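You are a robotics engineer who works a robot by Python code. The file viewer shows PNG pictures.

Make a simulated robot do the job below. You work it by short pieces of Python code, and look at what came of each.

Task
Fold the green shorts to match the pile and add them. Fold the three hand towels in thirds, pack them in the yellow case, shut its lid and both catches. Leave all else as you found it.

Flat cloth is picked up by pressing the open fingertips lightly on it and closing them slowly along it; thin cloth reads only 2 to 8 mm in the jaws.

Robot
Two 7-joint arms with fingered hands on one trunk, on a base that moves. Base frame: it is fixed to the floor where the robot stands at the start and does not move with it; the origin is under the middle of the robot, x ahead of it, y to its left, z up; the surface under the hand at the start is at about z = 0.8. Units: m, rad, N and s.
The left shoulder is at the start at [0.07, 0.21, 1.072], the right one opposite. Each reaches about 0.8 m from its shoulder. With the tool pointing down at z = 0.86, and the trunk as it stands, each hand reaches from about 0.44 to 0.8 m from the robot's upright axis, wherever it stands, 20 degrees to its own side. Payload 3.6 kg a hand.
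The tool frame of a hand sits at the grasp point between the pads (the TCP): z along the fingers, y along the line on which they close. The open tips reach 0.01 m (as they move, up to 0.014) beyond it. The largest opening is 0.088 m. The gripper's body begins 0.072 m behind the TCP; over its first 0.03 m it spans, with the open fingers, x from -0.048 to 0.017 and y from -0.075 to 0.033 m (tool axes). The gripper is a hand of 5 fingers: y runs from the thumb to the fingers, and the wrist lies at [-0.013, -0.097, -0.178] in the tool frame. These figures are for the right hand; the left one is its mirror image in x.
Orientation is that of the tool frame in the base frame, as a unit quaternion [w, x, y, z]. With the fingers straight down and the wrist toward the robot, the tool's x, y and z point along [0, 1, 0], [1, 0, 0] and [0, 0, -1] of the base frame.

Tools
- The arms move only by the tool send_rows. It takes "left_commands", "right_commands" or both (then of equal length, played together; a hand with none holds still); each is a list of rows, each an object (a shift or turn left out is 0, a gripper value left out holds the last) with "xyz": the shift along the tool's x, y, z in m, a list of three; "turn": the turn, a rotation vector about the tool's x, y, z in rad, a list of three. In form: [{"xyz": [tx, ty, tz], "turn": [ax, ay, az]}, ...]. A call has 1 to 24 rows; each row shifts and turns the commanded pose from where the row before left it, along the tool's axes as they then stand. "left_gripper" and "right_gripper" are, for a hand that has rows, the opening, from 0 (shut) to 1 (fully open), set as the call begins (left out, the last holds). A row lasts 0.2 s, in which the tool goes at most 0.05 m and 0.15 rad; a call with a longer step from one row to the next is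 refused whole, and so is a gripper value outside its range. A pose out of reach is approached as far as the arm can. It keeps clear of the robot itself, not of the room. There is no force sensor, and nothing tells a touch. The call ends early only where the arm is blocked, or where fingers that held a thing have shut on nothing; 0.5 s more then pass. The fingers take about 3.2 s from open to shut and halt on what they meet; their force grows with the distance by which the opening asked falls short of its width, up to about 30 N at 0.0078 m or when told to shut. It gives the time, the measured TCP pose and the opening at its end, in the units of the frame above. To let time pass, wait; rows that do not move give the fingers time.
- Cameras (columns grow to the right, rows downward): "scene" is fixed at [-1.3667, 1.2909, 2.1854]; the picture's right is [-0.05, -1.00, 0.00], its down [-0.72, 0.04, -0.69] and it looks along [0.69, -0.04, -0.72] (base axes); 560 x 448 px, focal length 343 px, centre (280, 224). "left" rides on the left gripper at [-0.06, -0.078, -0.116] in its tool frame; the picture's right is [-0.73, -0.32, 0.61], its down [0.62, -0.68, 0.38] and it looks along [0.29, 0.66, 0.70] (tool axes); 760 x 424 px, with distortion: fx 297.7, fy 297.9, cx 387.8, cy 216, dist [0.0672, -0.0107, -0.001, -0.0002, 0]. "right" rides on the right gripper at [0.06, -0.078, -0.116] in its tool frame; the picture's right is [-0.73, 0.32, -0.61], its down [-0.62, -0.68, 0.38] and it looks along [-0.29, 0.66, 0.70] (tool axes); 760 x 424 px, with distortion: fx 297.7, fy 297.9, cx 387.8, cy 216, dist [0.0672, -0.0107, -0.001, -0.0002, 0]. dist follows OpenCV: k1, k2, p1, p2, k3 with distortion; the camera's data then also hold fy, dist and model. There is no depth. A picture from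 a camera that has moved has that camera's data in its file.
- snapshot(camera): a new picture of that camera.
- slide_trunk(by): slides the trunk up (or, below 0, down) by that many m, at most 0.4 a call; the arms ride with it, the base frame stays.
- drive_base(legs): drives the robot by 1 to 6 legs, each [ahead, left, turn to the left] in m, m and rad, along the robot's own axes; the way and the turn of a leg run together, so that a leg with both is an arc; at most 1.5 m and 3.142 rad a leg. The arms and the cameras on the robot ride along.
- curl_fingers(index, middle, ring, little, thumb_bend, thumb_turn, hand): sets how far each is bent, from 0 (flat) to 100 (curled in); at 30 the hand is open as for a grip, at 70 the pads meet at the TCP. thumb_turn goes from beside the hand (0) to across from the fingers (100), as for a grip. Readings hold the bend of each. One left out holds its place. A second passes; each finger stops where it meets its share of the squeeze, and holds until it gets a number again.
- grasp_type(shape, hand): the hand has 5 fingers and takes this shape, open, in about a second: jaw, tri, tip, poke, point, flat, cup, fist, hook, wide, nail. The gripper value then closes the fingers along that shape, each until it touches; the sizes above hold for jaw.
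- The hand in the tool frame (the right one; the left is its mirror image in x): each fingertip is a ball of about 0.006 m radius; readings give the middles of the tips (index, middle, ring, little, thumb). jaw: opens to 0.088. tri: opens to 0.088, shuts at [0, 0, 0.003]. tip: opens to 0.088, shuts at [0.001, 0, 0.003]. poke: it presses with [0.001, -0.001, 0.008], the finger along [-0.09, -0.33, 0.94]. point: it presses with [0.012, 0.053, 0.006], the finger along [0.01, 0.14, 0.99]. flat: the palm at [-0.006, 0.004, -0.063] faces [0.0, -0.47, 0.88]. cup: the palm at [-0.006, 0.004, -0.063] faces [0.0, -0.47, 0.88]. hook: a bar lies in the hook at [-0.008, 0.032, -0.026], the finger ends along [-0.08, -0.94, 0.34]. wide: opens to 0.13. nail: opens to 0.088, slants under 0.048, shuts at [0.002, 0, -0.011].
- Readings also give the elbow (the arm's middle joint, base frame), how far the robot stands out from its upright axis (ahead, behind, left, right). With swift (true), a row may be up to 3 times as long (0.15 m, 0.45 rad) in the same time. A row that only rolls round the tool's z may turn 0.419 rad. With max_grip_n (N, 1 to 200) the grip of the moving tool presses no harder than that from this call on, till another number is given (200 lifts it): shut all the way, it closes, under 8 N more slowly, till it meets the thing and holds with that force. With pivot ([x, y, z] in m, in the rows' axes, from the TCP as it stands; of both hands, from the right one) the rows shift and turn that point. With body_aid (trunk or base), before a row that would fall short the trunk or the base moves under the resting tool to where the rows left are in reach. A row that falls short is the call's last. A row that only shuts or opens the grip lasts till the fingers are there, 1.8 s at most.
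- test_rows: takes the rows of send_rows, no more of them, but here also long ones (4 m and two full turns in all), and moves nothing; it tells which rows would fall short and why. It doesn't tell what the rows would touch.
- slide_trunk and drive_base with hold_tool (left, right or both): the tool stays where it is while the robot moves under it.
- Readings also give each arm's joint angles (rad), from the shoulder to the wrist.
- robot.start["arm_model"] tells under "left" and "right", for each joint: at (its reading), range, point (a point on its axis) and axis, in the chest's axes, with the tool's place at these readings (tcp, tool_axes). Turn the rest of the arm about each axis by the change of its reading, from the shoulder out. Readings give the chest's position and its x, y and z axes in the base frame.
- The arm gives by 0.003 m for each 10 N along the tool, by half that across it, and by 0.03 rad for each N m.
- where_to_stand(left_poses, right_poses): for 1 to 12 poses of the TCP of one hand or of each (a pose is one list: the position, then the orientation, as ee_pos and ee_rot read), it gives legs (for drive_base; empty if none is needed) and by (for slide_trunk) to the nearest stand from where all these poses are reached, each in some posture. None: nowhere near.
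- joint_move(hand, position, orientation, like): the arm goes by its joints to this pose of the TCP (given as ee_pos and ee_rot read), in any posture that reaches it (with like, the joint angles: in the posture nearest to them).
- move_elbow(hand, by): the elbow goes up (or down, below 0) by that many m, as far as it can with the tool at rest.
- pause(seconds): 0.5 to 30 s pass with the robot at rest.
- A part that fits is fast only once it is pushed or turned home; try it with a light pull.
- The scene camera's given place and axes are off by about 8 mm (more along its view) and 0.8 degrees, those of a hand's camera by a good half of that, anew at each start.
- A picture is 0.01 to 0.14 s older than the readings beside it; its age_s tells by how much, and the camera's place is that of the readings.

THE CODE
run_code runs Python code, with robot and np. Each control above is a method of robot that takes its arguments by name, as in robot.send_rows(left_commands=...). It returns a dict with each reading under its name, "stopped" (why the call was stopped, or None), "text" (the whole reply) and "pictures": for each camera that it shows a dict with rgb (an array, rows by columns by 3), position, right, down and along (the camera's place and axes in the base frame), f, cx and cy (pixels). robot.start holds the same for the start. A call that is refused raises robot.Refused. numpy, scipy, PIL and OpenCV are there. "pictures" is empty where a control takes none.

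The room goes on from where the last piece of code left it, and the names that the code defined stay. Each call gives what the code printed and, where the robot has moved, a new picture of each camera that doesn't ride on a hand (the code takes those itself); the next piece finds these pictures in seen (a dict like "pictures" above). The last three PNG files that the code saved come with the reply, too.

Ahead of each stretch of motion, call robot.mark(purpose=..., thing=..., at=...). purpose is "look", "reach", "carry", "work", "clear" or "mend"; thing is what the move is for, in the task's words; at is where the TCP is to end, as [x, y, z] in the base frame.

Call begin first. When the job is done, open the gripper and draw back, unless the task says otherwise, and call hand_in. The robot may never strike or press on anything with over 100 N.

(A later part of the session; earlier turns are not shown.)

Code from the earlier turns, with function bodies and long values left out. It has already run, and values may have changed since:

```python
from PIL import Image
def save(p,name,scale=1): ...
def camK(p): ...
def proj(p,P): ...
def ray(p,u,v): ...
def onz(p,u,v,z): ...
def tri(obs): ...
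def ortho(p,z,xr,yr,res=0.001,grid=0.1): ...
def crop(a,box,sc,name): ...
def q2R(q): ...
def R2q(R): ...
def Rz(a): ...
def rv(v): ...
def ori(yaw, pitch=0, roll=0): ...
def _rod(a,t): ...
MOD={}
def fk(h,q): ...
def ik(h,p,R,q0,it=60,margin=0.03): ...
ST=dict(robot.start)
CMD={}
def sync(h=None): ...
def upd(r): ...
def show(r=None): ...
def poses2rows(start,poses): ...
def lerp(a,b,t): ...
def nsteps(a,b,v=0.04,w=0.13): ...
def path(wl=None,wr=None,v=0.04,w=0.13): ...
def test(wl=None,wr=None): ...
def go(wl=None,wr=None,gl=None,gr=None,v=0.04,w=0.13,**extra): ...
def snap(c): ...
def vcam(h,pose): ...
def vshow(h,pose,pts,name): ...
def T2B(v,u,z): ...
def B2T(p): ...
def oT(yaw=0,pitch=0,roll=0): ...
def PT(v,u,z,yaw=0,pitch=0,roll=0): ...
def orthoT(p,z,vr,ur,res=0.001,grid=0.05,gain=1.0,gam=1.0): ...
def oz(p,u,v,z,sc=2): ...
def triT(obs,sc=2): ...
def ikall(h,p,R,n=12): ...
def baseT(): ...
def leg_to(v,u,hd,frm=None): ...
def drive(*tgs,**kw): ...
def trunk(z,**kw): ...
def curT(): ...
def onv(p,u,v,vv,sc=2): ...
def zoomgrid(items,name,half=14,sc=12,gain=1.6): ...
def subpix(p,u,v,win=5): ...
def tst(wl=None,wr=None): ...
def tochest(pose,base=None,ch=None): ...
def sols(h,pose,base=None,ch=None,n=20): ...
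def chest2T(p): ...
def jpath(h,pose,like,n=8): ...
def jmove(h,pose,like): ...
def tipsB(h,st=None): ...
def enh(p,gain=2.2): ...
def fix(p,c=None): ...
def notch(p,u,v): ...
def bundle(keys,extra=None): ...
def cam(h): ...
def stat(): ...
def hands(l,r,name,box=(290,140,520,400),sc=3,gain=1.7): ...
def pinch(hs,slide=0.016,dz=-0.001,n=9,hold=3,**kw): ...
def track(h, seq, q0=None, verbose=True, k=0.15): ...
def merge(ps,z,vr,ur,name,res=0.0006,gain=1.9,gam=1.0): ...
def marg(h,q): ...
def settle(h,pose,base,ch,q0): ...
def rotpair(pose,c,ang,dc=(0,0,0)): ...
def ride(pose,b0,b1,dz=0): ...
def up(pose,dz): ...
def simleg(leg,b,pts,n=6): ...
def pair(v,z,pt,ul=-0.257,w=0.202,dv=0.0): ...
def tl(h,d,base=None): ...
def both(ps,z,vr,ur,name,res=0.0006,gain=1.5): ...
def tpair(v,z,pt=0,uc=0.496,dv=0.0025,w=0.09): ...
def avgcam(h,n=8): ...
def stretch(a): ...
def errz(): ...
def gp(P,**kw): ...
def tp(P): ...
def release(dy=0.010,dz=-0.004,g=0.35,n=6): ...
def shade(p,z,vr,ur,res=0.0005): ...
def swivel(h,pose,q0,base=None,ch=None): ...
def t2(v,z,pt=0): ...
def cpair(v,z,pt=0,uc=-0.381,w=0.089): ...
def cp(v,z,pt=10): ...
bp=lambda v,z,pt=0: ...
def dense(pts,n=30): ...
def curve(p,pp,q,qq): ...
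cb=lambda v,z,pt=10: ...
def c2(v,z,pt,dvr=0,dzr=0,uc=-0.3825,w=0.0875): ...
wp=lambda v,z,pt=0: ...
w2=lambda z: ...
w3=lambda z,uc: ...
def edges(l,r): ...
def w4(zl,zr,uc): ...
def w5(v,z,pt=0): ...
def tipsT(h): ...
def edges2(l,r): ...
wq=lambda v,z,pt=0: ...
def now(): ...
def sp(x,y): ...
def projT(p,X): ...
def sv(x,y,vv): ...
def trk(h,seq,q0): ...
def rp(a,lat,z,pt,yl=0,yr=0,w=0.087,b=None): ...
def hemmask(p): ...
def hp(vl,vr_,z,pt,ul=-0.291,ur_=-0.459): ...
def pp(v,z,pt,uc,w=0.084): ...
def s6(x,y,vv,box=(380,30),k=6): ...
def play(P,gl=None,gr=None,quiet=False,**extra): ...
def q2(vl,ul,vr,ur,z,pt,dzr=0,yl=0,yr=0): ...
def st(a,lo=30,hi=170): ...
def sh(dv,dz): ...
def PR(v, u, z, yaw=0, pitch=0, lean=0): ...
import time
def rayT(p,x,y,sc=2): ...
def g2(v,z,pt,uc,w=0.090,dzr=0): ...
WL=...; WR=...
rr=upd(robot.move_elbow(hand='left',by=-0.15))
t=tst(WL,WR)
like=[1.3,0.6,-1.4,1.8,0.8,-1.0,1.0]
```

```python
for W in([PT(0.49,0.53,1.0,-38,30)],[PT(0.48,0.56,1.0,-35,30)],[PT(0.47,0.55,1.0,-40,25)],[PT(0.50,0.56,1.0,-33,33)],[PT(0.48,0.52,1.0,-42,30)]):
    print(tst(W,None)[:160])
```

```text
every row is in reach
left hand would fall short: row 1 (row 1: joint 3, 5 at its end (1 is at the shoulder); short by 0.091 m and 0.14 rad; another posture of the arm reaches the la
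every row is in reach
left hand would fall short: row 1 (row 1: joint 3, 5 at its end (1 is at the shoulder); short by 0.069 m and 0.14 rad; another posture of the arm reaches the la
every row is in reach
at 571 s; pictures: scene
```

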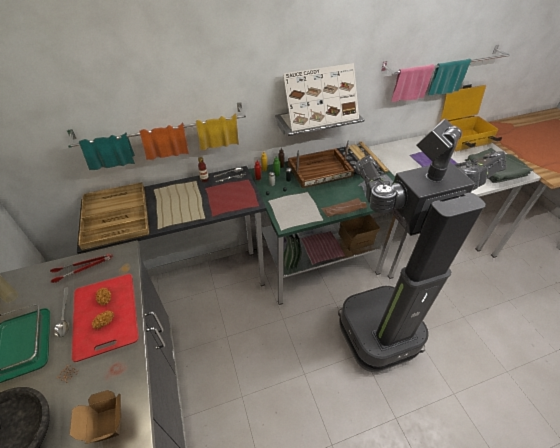

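```python
robot.mark(purpose='clear',thing='grey napkin',at=[float(x) for x in T2B(0.48,0.52,1.0)])
WL=[PT(0.48,0.525,1.0,-42,29)];WR=[PT(0.28,0.38,0.99,4,-2)]
t=tst(WL,WR);print(t[:160])
if t.startswith('every row'):
    go(WL,WR,gl=0.45,gr=0.45,v=0.025,quiet=True);stat();print(ST['left_joint angles'])
    q=jpath('left',PT(0.33,0.85,1.02,0,-4),like,n=10)
    l=avgcam('left',2);r=avgcam('right',2)
    both([l,r],0.823,(0.18,0.54),(0.33,0.75),'o1.png',res=0.0006,gain=1.3)
```

```text
every row is in reach
left [0.4798 0.5249 1.0003] err [-0.0002 -0.0001  0.0003] rot [-0.001 -0.002 -0.003] op 0.0374 tips [[-0.0047, 0.0256, 0.0036], [0.0089, 0.0255, 0.0039], [-0.0002, -0.0273, 0.0029]]
right [0.2807 0.3801 0.9896] err [ 0.0007  0.0001 -0.0004] rot [ 0.002  0.001 -0.003] op 0.0394 tips [[0.0046, 0.0262, 0.0029], [-0.0088, 0.026, 0.0031], [-0.0014, -0.0257, 0.002]]
[1.787, -0.061, -2.443, 1.211, 2.852, 0.319, -0.522]
goal [ 1.32  1.01 -1.39  2.1   0.93 -1.34  1.13] 0.0
0.0 tcp [0.48 0.52 1.  ] wrist [0.36 0.65 1.11] elb [0.2  0.82 1.28] z [ 0.36 -0.32 -0.88]
0.1 tcp [0.43 0.52 0.98] wrist [0.35 0.66 1.1 ] elb [0.2  0.85 1.27] z [ 0.13 -0.39 -0.91]
0.2 tcp [0.38 0.53 0.97] wrist [0.34 0.68 1.1 ] elb [0.2  0.88 1.26] z [-0.08 -0.41 -0.91]
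0.3 tcp [0.34 0.55 0.96] wrist [0.33 0.69 1.1 ] elb [0.2  0.92 1.25] z [-0.24 -0.4  -0.89]
0.4 tcp [0.31 0.57 0.96] wrist [0.32 0.71 1.11] elb [0.19 0.95 1.23] z [-0.35 -0.35 -0.87]
0.5 tcp [0.3  0.6  0.97] wrist [0.31 0.73 1.12] elb [0.18 0.98 1.22] z [-0.41 -0.29 -0.87]
0.6 tcp [0.29 0.64 0.97] wrist [0.3  0.76 1.14] elb [0.17 1.01 1.21] z [-0.42 -0.23 -0.88]
0.7 tcp [0.29 0.68 0.97] wrist [0.29 0.78 1.15] elb [0.15 1.03 1.21] z [-0.38 -0.17 -0.91]
0.8 tcp [0.3  0.73 0.98] wrist [0.28 0.81 1.17] elb [0.13 1.06 1.2 ] z [-0.31 -0.12 -0.94]
0.9 tcp [0.32 0.79 1.  ] wrist [0.26 0.84 1.19] elb [0.11 1.08 1.2 ] z [-0.21 -0.06 -0.98]
1.0 tcp [0.33 0.85 1.02] wrist [0.25 0.86 1.2 ] elb [0.08 1.11 1.2 ] z [-0.07  0.   -1.  ]
at 572 s; pictures: scene, o1.png
```

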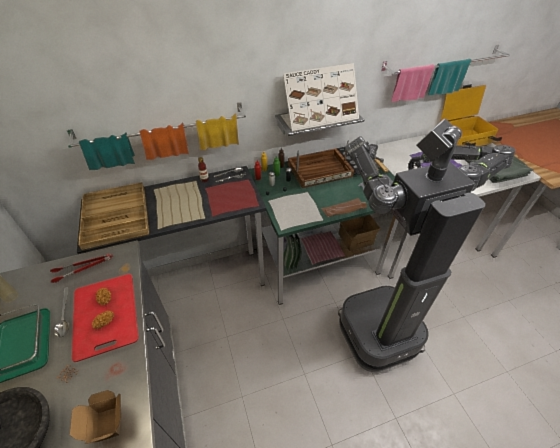

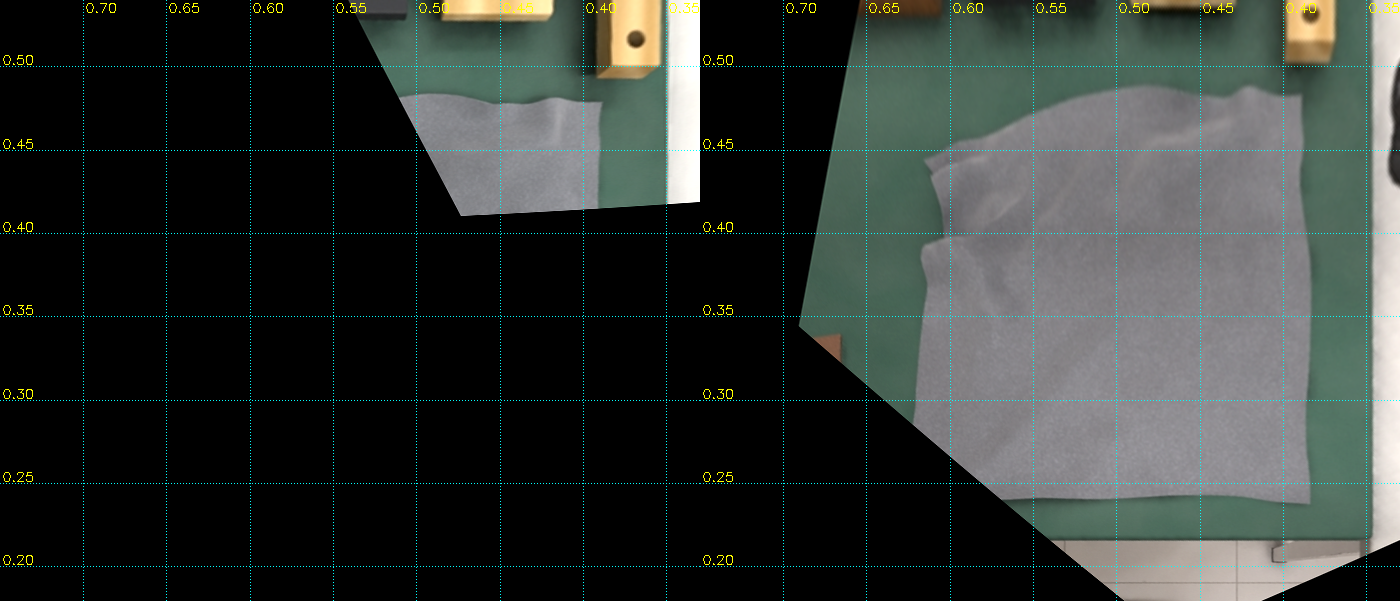

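```python
robot.mark(purpose='mend',thing='brown napkin (to lay it flat in its place)',at=[float(x) for x in T2B(0.33,0.85,1.02)])
pose=PT(0.32,0.87,1.0,0,-3)
rr=upd(robot.joint_move(hand='left',position=[float(x) for x in pose[0]],orientation=R2q(pose[1]),like=[float(x) for x in q]));CMD['left']=pose
print(rr['stopped'],ST['left_joint angles'])
WR=[PT(0.31,0.675,0.99,0,-3)]
t=tst(None,WR);print(t[:200])
if t.startswith('every row'):go(None,WR,v=0.045,quiet=True)
stat()
l=avgcam('left',4);r=avgcam('right',4)
both([l,r],0.83,(0.18,0.42),(0.58,0.98),'o.png',res=0.0005,gain=1.6)
Image.fromarray(np.vstack([enh(l,1.4),enh(r,1.4)])).resize((1140,1272),Image.BICUBIC).save('h.png')
```

```text
None [1.232, 1.075, -1.361, 2.142, 0.857, -1.3, 1.126]
every row is in reach
left [0.3201 0.8708 1.    ] err [0.0001 0.0008 0.    ] rot [ 0.002  0.002 -0.001] op 0.0378 tips [[-0.0047, 0.0256, 0.0036], [0.0089, 0.0255, 0.0039], [-0.0002, -0.0273, 0.0029]]
right [0.3107 0.6772 0.9892] err [ 0.0007  0.0022 -0.0008] rot [-0.002 -0.     0.002] op 0.0394 tips [[0.0046, 0.0262, 0.0029], [-0.0088, 0.026, 0.0031], [-0.0014, -0.0257, 0.002]]
at 578 s; pictures: scene, o.png, h.png
```

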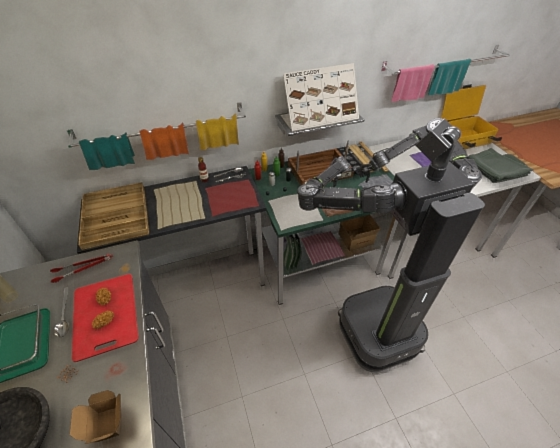

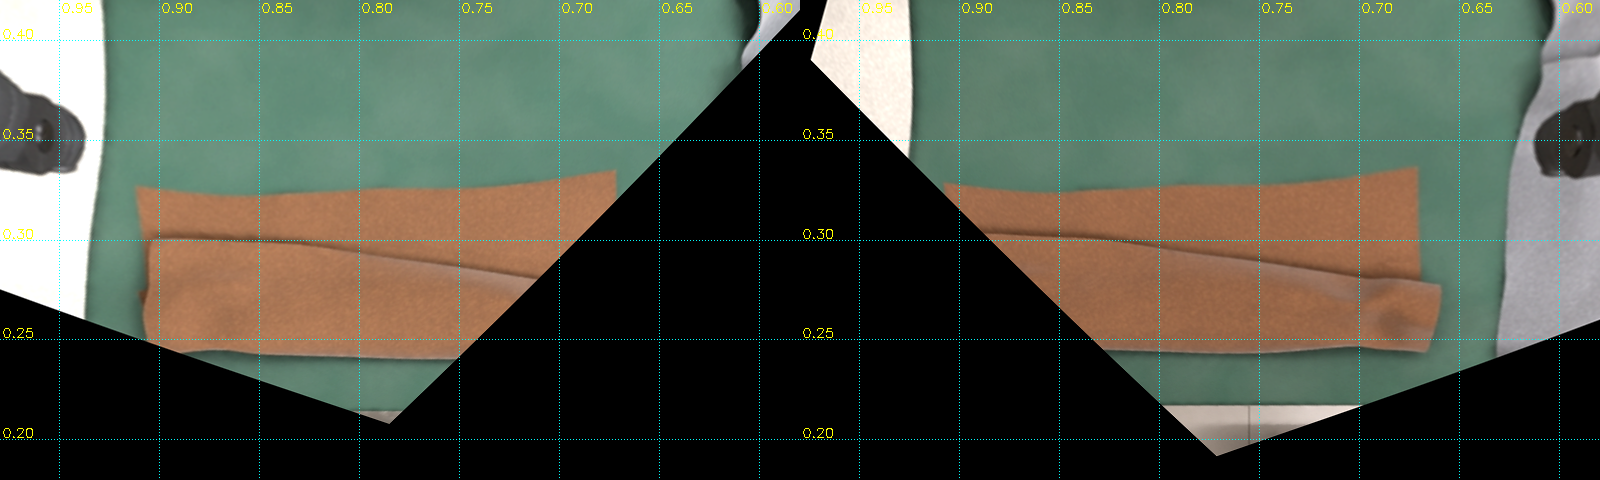

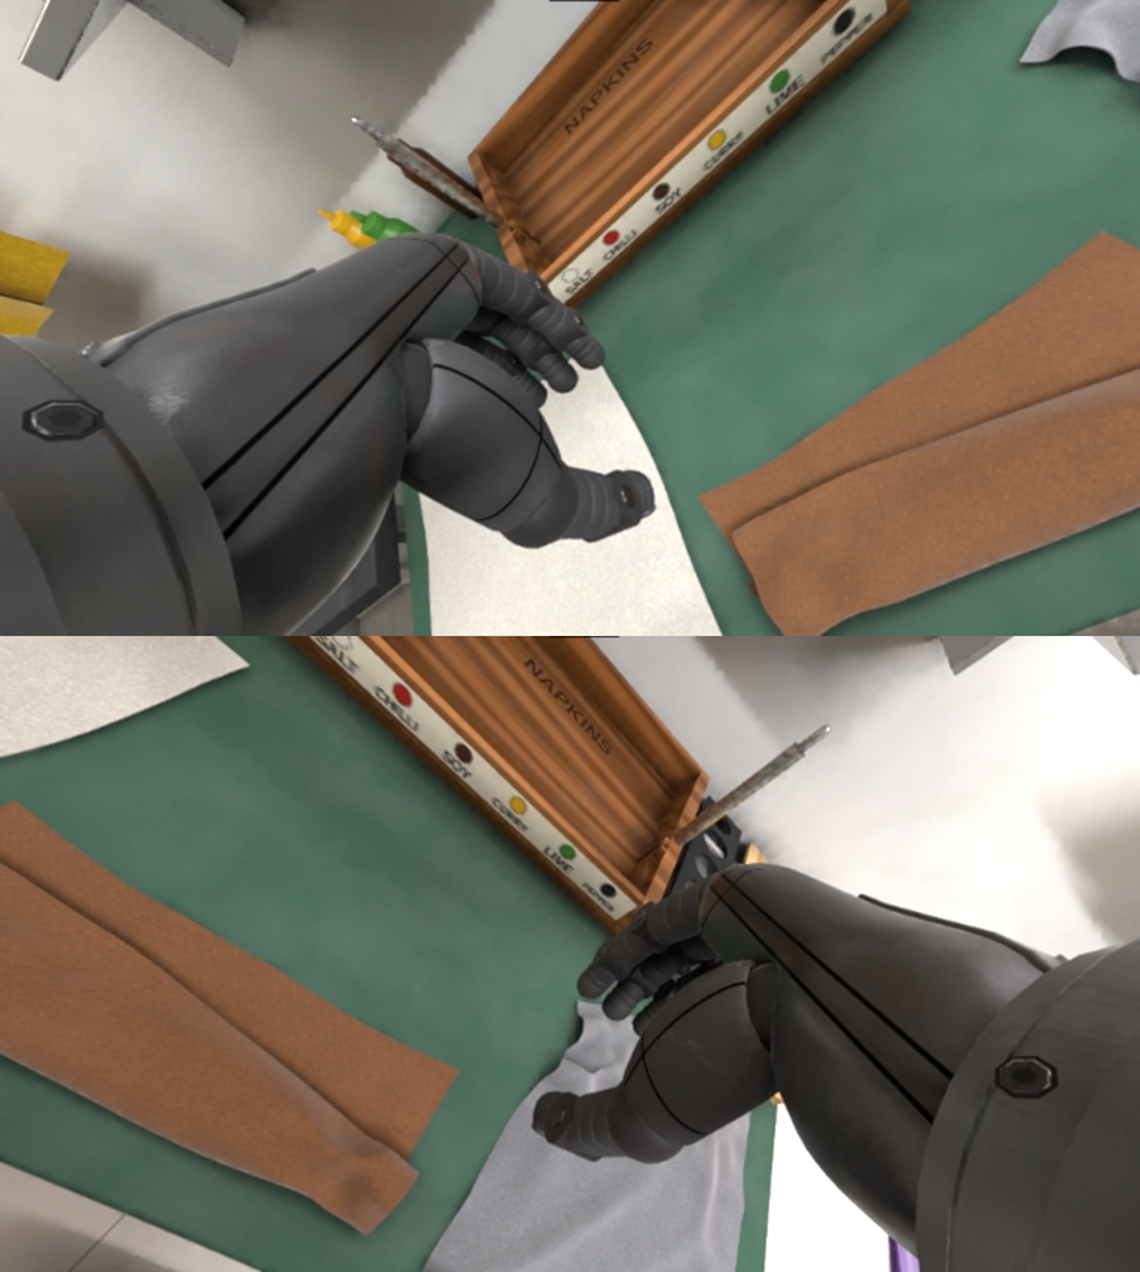

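```python
P=[q2(0.287,0.873,0.275,0.700,0.88,-2),q2(0.287,0.873,0.275,0.700,0.85,-2),q2(0.287,0.873,0.275,0.700,0.8345,-2)]
N=[q2(0.32,0.868,0.315,0.694,0.93,4),q2(0.43,0.862,0.43,0.688,1.01,16),q2(0.435,0.862,0.435,0.688,0.985,16),q2(0.27,0.862,0.27,0.688,0.85,10)]
t=tp(P+N);print(t[:400])
if t.startswith('every row'):
    robot.mark(purpose='mend',thing='brown napkin (open it out)',at=[float(x) for x in T2B(0.28,0.786,0.8345)])
    gp(P,v=[0.03,0.014,0.006],gl=0.40,gr=0.40);stat()
    for h in('left','right'):print(np.round(tipsT(h)[[0,1,4]],4))
    l=avgcam('left',2);r=avgcam('right',2);hands(l,r,'h.png',box=(250,120,560,400),sc=2,gain=1.6)
```

```text
every row is in reach
left [0.2866 0.8734 0.8344] err [-0.0004  0.0004 -0.0001] rot [ 0.005 -0.003 -0.   ] op 0.0346 tips [[-0.0048, 0.0238, 0.0035], [0.009, 0.0233, 0.0034], [0.0, -0.0242, 0.0036]]
right [0.2756 0.7014 0.8334] err [ 0.0006  0.0014 -0.0011] rot [0.001 0.001 0.002] op 0.0349 tips [[0.0053, 0.024, 0.0035], [-0.0087, 0.0229, 0.003], [0.0002, -0.0254, 0.0029]]
[[0.3103 0.8686 0.824 ]
 [0.3098 0.8824 0.824 ]
 [0.2623 0.8733 0.8258]]
[[0.2994 0.7066 0.8231]
 [0.2983 0.6926 0.8236]
 [0.2501 0.7016 0.8254]]
at 581 s; pictures: scene, h.png
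```

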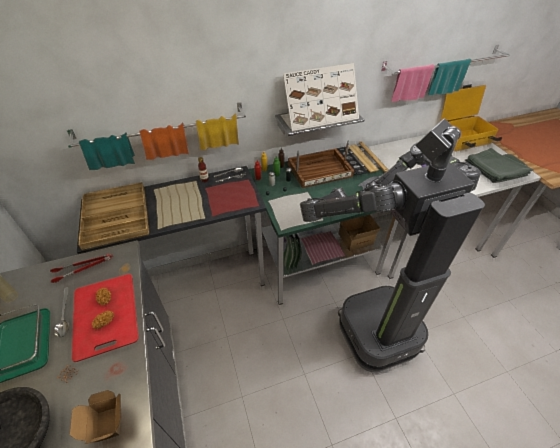

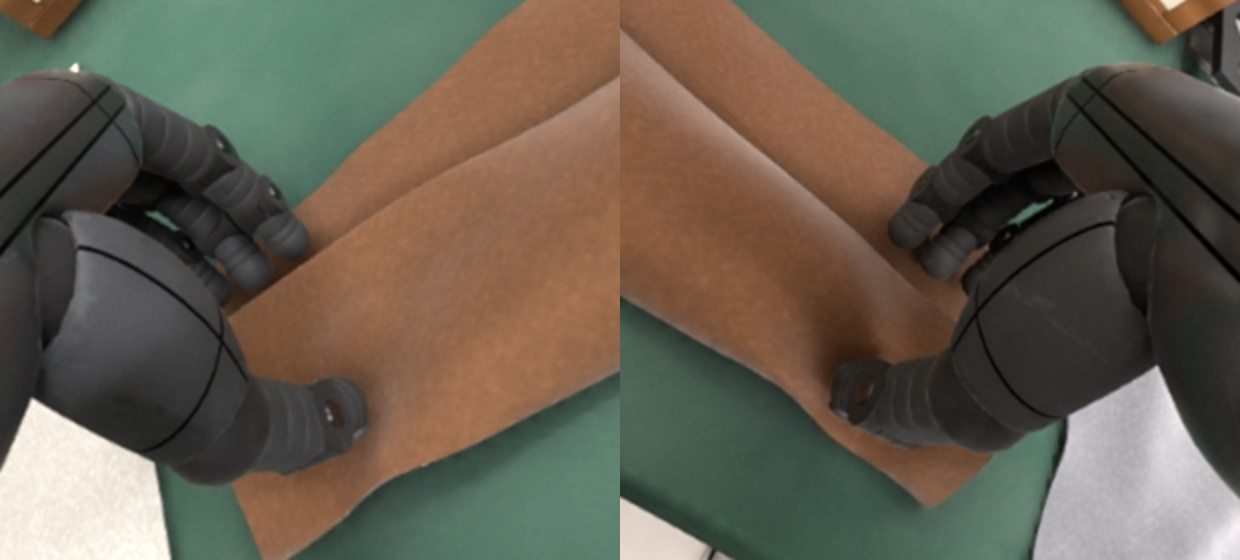

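```python
pinch(['left','right'],slide=0,dz=0.001,n=8,hold=3,max_grip_n=10);stat()
l=avgcam('left',2);r=avgcam('right',2);hands(l,r,'h0.png',box=(250,120,560,400),sc=2,gain=1.6)
ok=all(ST[h+'_fingertips'][0][1]-ST[h+'_fingertips'][4][1]>0.0065 for h in('left','right'));print(ok)
if ok:
    gp([q2(0.289,0.873,0.278,0.700,0.85,0),q2(0.32,0.869,0.315,0.695,0.93,4)],v=[0.008,0.02]);stat()
    l=avgcam('left',2);r=avgcam('right',2)
    Image.fromarray(np.vstack([enh(l,1.4),enh(r,1.4)])).resize((1140,1272),Image.BICUBIC).save('h.png')
```

```text
left [0.2866 0.8729 0.8356] err [-0.0004 -0.0001  0.0001] rot [ 0.005 -0.003 -0.   ] op 0.0 tips [[-0.0047, -0.0009, 0.0017], [0.0107, 0.002, 0.005], [0.0005, -0.0067, 0.004]]
right [0.2753 0.7009 0.8344] err [ 0.0003  0.0009 -0.0011] rot [0.001 0.001 0.002] op 0.0 tips [[0.004, 0.0042, 0.0038], [-0.0097, 0.0027, 0.0045], [0.0014, -0.0077, 0.0041]]
False
at 585 s; pictures: scene, h0.png
```

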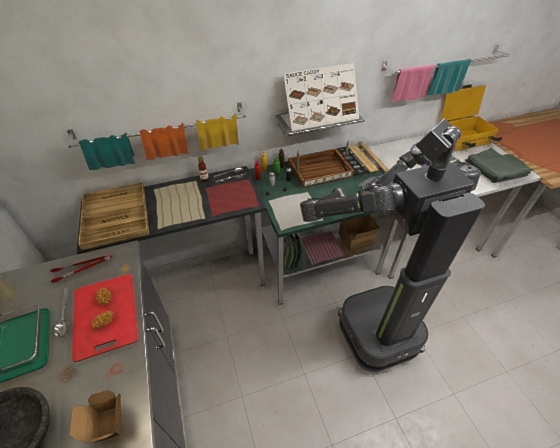

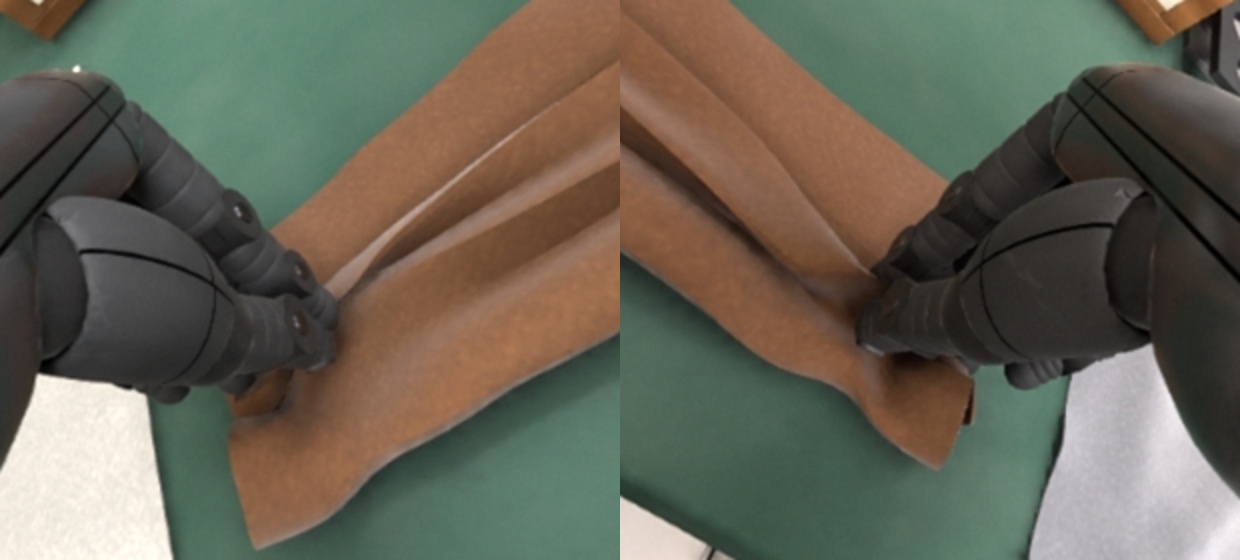

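```python
gp([q2(0.289,0.873,0.278,0.700,0.85,0),q2(0.30,0.871,0.292,0.697,0.885,2)],v=[0.008,0.014]);stat()
l=avgcam('left',2);r=avgcam('right',2)
Image.fromarray(np.vstack([enh(l,1.4),enh(r,1.4)])).resize((1140,1272),Image.BICUBIC).save('h.png')
```

```text
left [0.3    0.8708 0.8848] err [ 0.     -0.0002 -0.0002] rot [ 0.002 -0.    -0.   ] op 0.0 tips [[-0.0047, -0.0009, 0.0017], [0.0107, 0.002, 0.005], [0.0027, -0.0036, 0.0031]]
right [0.2928 0.698  0.8832] err [ 0.0008  0.001  -0.0018] rot [ 0.002 -0.007  0.002] op 0.0 tips [[0.004, 0.0042, 0.0038], [-0.0097, 0.0027, 0.0045], [-0.0005, -0.0066, 0.0041]]
at 587 s; pictures: scene, h.png
```

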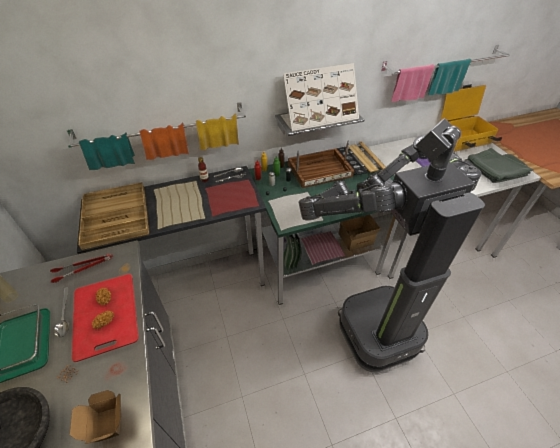

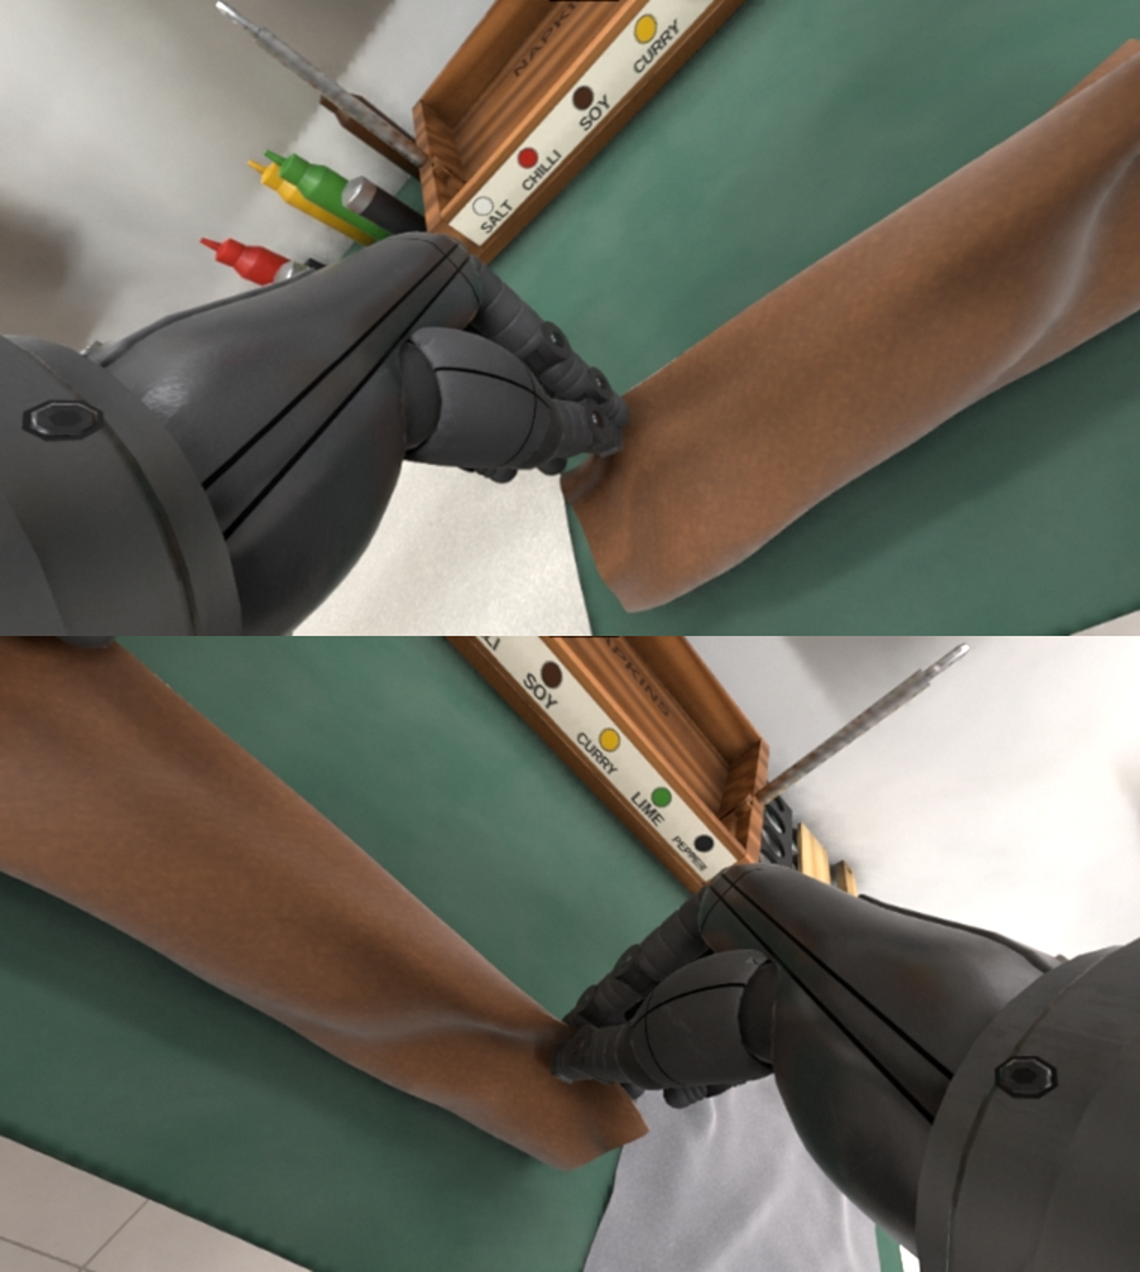

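```python
P=[q2(0.335,0.867,0.33,0.693,0.97,8),q2(0.435,0.862,0.435,0.688,1.02,18)]
t=tp(P);print(t[:200])
if t.startswith('every row'):
    gp(P,v=[0.022,0.028]);stat();time.sleep(0.8)
    l=avgcam('left',2);r=avgcam('right',2)
    Image.fromarray(np.vstack([enh(l,1.4),enh(r,1.4)])).resize((1140,1272),Image.BICUBIC).save('h.png')
    ss=[snap('scene') for i in range(4)];a=np.mean([x['rgb'].astype(float) for x in ss],0).astype(np.uint8);crop(a,(260,110,440,250),6,'s.png')
```

```text
every row is in reach
left [0.4351 0.8624 1.0204] err [0.0001 0.0004 0.0004] rot [-0.001  0.     0.001] op 0.0 tips [[-0.0048, 0.0009, 0.0037], [0.0104, 0.0026, 0.0045], [0.0022, -0.0056, 0.0027]]
right [0.4359 0.6888 1.0193] err [ 0.0009  0.0008 -0.0007] rot [-0.004 -0.003  0.001] op 0.0 tips [[0.004, 0.0042, 0.0038], [-0.0097, 0.0027, 0.0045], [0.0008, -0.0063, 0.0041]]
at 595 s; pictures: scene, h.png, s.png
```

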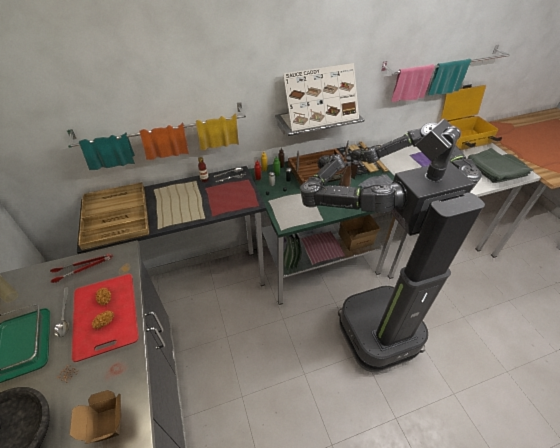

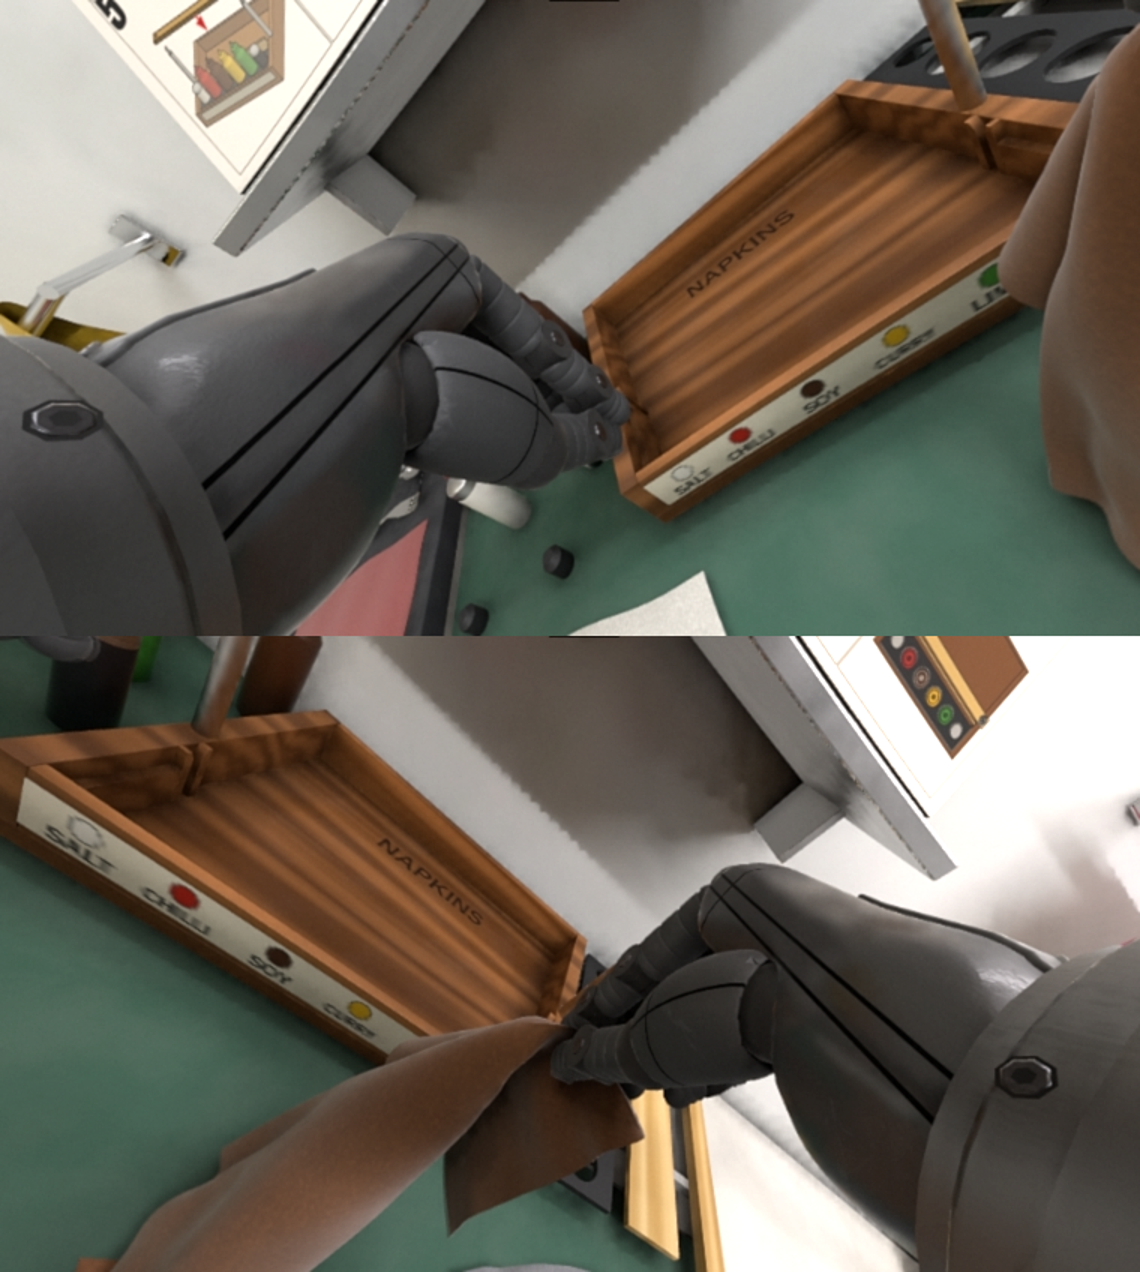

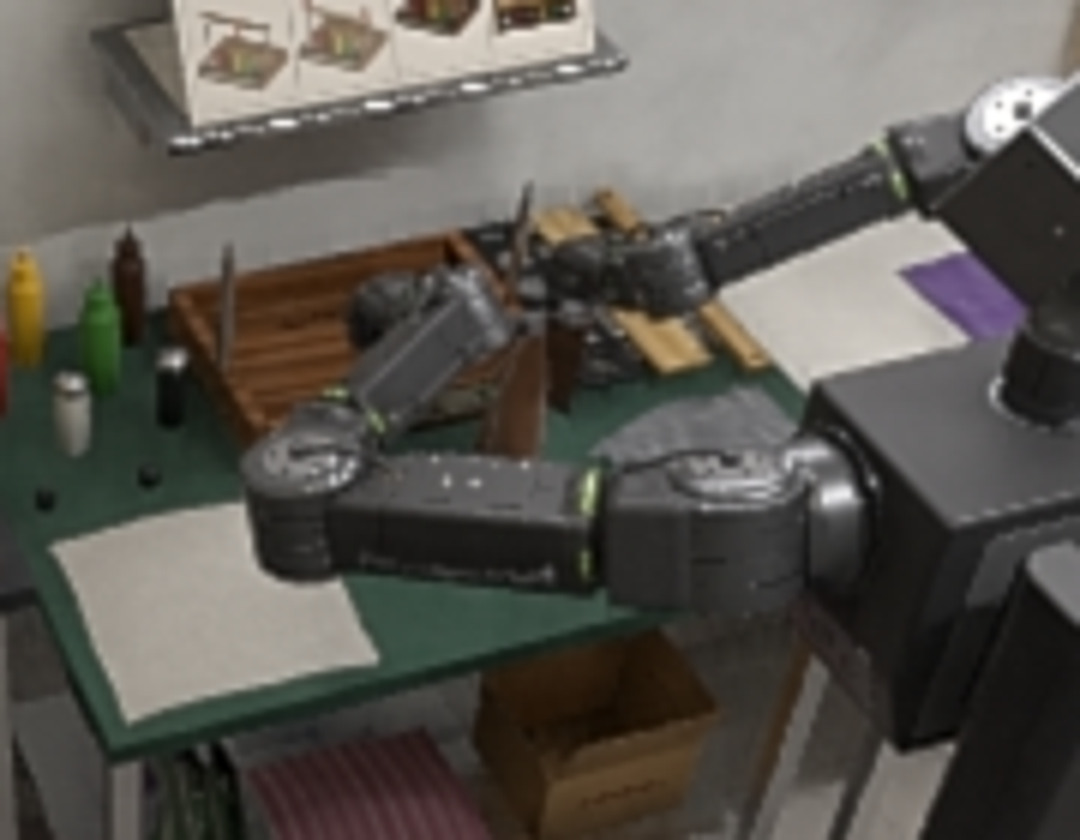

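```python
rA=avgcam('right',3);lA=avgcam('left',3)
WR=[PT(0.41,0.66,1.10,0,22),PT(0.385,0.64,1.17,0,26)]
WL=[PR(0.39,0.88,1.02,0,12,-25),PR(0.345,0.89,1.0,0,8,-55)]
t=tst(WL,WR);print(t[:400])
if t.startswith('every row'):
    robot.mark(purpose='mend',thing='brown napkin (take a corner with the left hand)',at=[float(x) for x in T2B(0.345,0.89,1.0)])
    go(WL,WR,gl=0.4,v=0.02,quiet=True);stat();robot.pause(seconds=1.0)
    l1=avgcam('left',4);r1=avgcam('right',4)
    Image.fromarray(enh(l1,1.7)).resize((1520,848),Image.BICUBIC).save('l.png')
    Image.fromarray(enh(r1,1.7)).resize((1520,848),Image.BICUBIC).save('r.png')
```

```text
every row is in reach
left [0.3458 0.8909 1.    ] err [0.0008 0.0009 0.    ] rot [-0.002  0.001  0.003] op 0.0362 tips [[-0.0052, 0.0233, 0.0034], [0.0095, 0.0231, 0.0029], [-0.0001, -0.0251, 0.0017]]
right [0.3854 0.6413 1.1688] err [ 0.0004  0.0013 -0.0012] rot [-0.001 -0.001 -0.004] op 0.0 tips [[0.004, 0.0042, 0.0038], [-0.0097, 0.0027, 0.0045], [0.0008, -0.0063, 0.0041]]
at 605 s; pictures: scene, l.png, r.png
```

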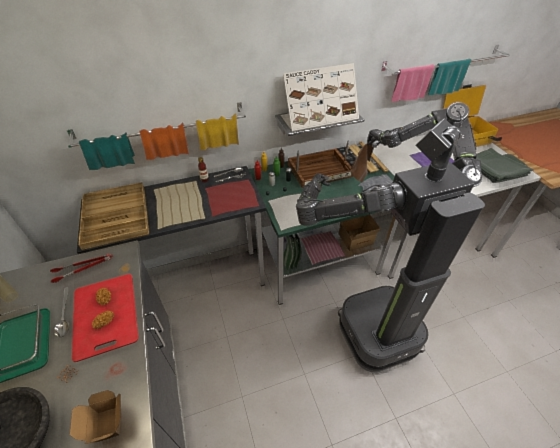

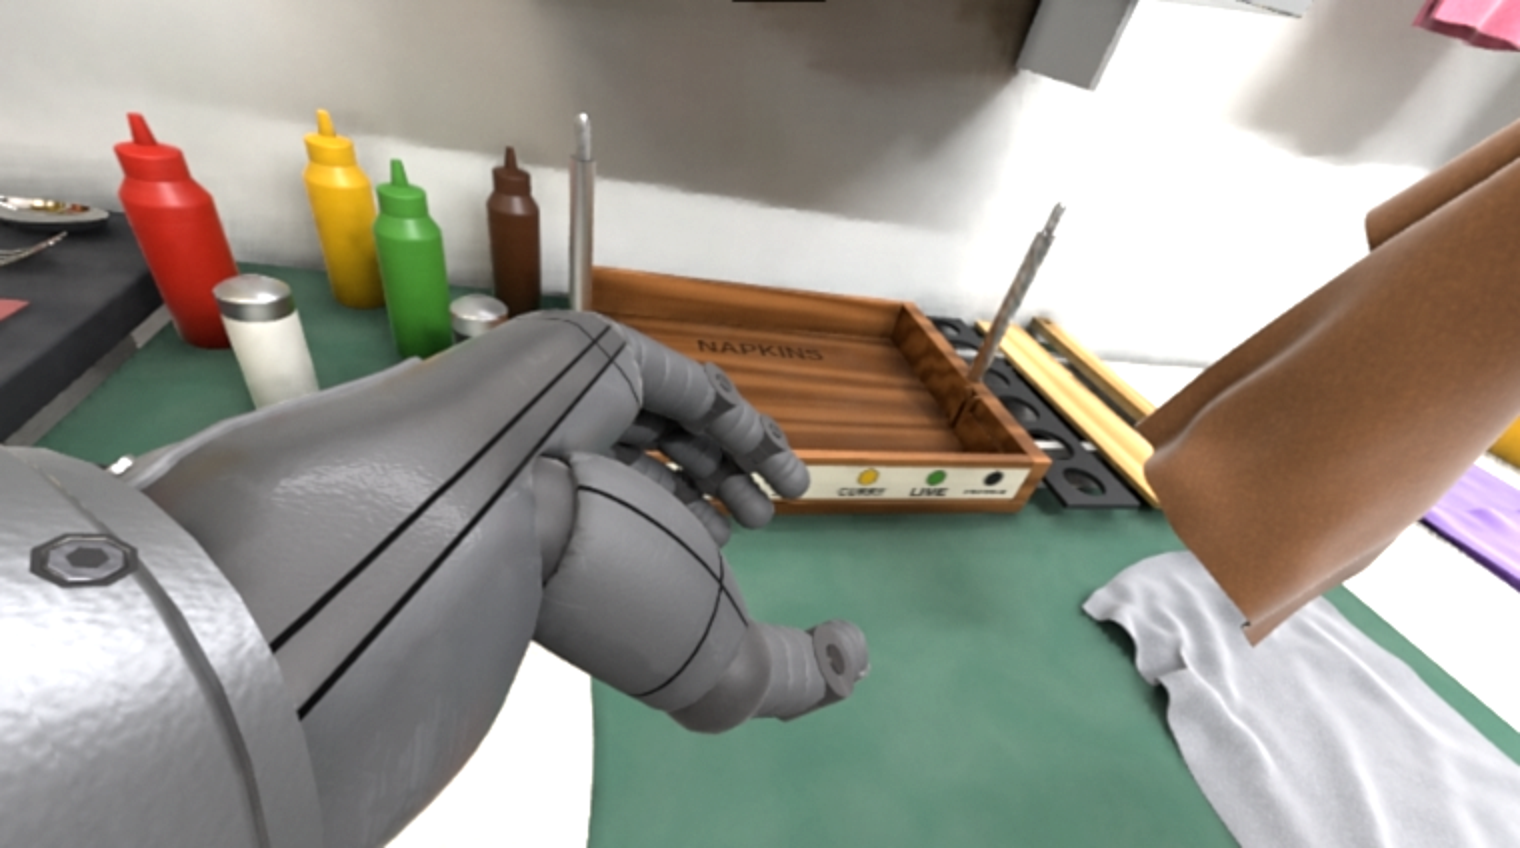

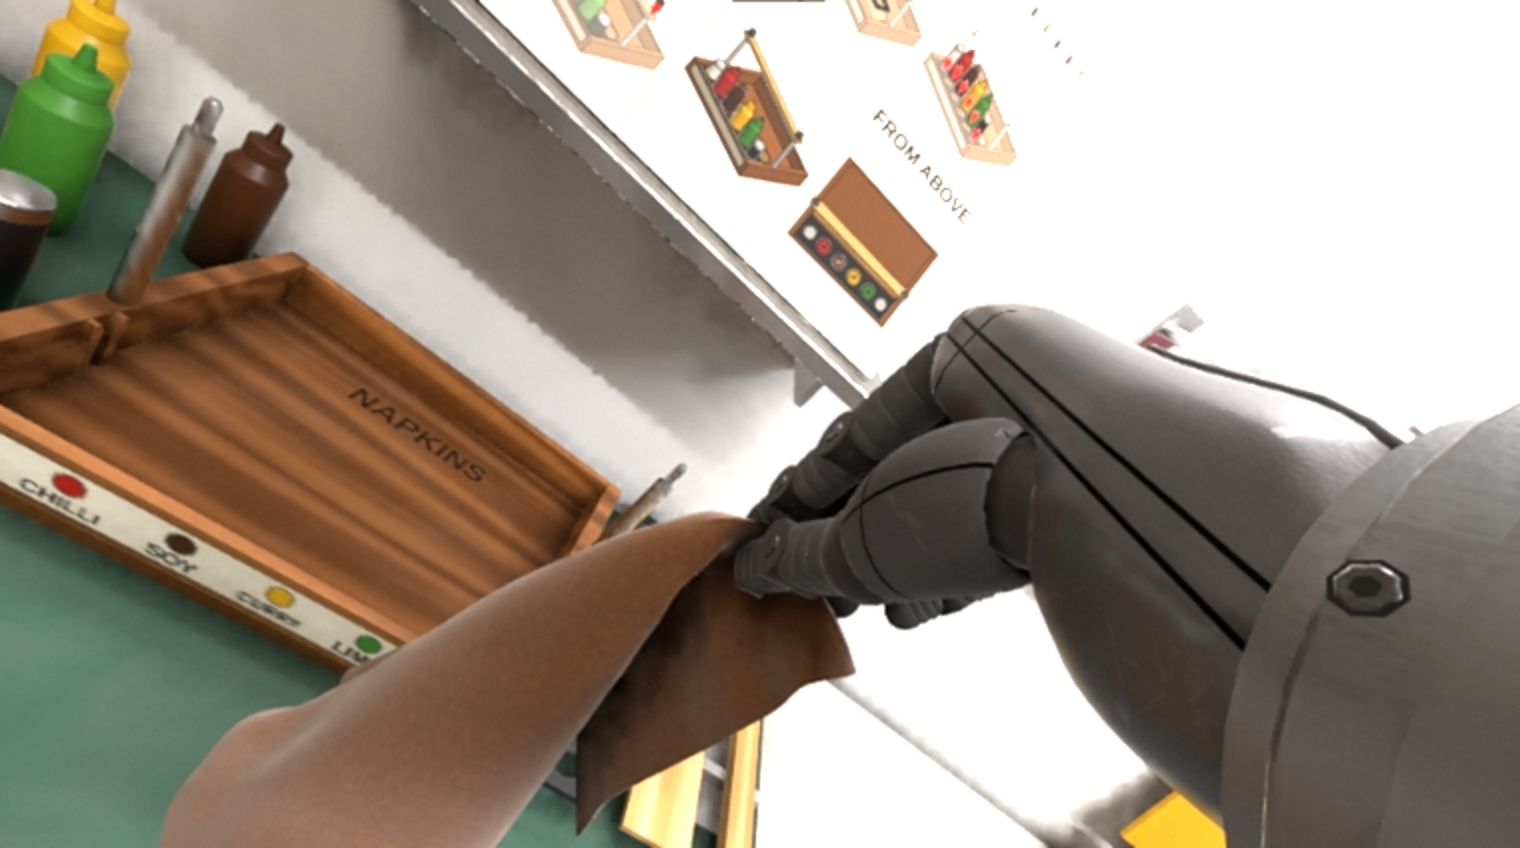

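```python
Pn=B2T(ST['right_ee_pos'])
ss=[snap('scene') for i in range(8)];a=np.mean([x['rgb'].astype(float) for x in ss],0).astype(np.uint8);crop(np.clip(a*1.4,0,255).astype(np.uint8),(330,115,410,195),11,'s.png')
for px in[(1253,643),(1147,470),(1140,428),(1370,235),(1340,585),(1420,520)]:
    c,d=rayT(l1,*px);print(px,[ (tuple(np.round(X,3)),round(np.linalg.norm(X-Pn),3)) for X in[c+d*(uu-c[1])/d[1] for uu in(0.71,0.68,0.65,0.62)]])
for px in[(578,833),(855,672),(165,840),(250,715)]:
    c,d=rayT(r1,*px);print(px,[ (tuple(np.round(X,3)),round(np.linalg.norm(X-Pn),3)) for X in[c+d*(z-c[2])/d[2] for z in(1.15,1.08,1.02,0.96)]])
a=l1['rgb'].astype(float).mean(2);a=np.clip((a-25)*255/70,0,255).astype(np.uint8);crop(a,(540,50,760,340),4,'a.png')
```

```text
(1253, 643) [((np.float64(0.333), np.float64(0.71), np.float64(0.961)), np.float64(0.225)), ((np.float64(0.343), np.float64(0.68), np.float64(0.942)), np.float64(0.234)), ((np.float64(0.353), np.float64(0.65), np.float64(0.923)), np.float64(0.248)), ((np.float64(0.364), np.float64(0.62), np.float64(0.904)), np.float64(0.267))]
(1147, 470) [((np.float64(0.402), np.float64(0.71), np.float64(0.982)), np.float64(0.2)), ((np.float64(0.421), np.float64(0.68), np.float64(0.965)), np.float64(0.21)), ((np.float64(0.44), np.float64(0.65), np.float64(0.949)), np.float64(0.227)), ((np.float64(0.46), np.float64(0.62), np.float64(0.932)), np.float64(0.249))]
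(1140, 428) [((np.float64(0.416), np.float64(0.71), np.float64(0.994)), np.float64(0.19)), ((np.float64(0.437), np.float64(0.68), np.float64(0.979)), np.float64(0.201)), ((np.float64(0.458), np.float64(0.65), np.float64(0.964)), np.float64(0.218)), ((np.float64(0.479), np.float64(0.62), np.float64(0.949)), np.float64(0.24))]
(1370, 235) [((np.float64(0.394), np.float64(0.71), np.float64(1.087)), np.float64(0.107)), ((np.float64(0.413), np.float64(0.68), np.float64(1.084)), np.float64(0.097)), ((np.float64(0.431), np.float64(0.65), np.float64(1.081)), np.float64(0.1)), ((np.float64(0.449), np.float64(0.62), np.float64(1.077)), np.float64(0.113))]
(1340, 585) [((np.float64(0.33), np.float64(0.71), np.float64(0.998)), np.float64(0.192)), ((np.float64(0.34), np.float64(0.68), np.float64(0.983)), np.float64(0.195)), ((np.float64(0.35), np.float64(0.65), np.float64(0.969)), np.float64(0.203)), ((np.float64(0.36), np.float64(0.62), np.float64(0.954)), np.float64(0.217))]
(1420, 520) [((np.float64(0.33), np.float64(0.71), np.float64(1.027)), np.float64(0.167)), ((np.float64(0.34), np.float64(0.68), np.float64(1.016)), np.float64(0.164)), ((np.float64(0.35), np.float64(0.65), np.float64(1.006)), np.float64(0.167)), ((np.float64(0.36), np.float64(0.62), np.float64(0.995)), np.float64(0.177))]
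(578, 833) [((np.float64(0.315), np.float64(0.662), np.float64(1.15)), np.float64(0.076)), ((np.float64(0.358), np.float64(0.63), np.float64(1.08)), np.float64(0.094)), ((np.float64(0.395), np.float64(0.602), np.float64(1.02)), np.float64(0.154)), ((np.float64(0.431), np.float64(0.574), np.float64(0.96)), np.float64(0.224))]
(855, 672) [((np.float64(0.388), np.float64(0.594), np.float64(1.15)), np.float64(0.051)), ((np.float64(0.489), np.float64(0.507), np.float64(1.08)), np.float64(0.191)), ((np.float64(0.575), np.float64(0.433), np.float64(1.02)), np.float64(0.319)), ((np.float64(0.661), np.float64(0.359), np.float64(0.96)), np.float64(0.447))]
(165, 840) [((np.float64(0.297), np.float64(0.705), np.float64(1.15)), np.float64(0.11)), ((np.float64(0.326), np.float64(0.706), np.float64(1.08)), np.float64(0.124)), ((np.float64(0.352), np.float64(0.706), np.float64(1.02)), np.float64(0.166)), ((np.float64(0.377), np.float64(0.707), np.float64(0.96)), np.float64(0.219))]
(250, 715) [((np.float64(0.31), np.float64(0.707), np.float64(1.15)), np.float64(0.102)), ((np.float64(0.349), np.float64(0.71), np.float64(1.08)), np.float64(0.118)), ((np.float64(0.383), np.float64(0.712), np.float64(1.02)), np.float64(0.165)), ((np.float64(0.416), np.float64(0.715), np.float64(0.96)), np.float64(0.224))]
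at 605 s; pictures: s.png, a.png
```

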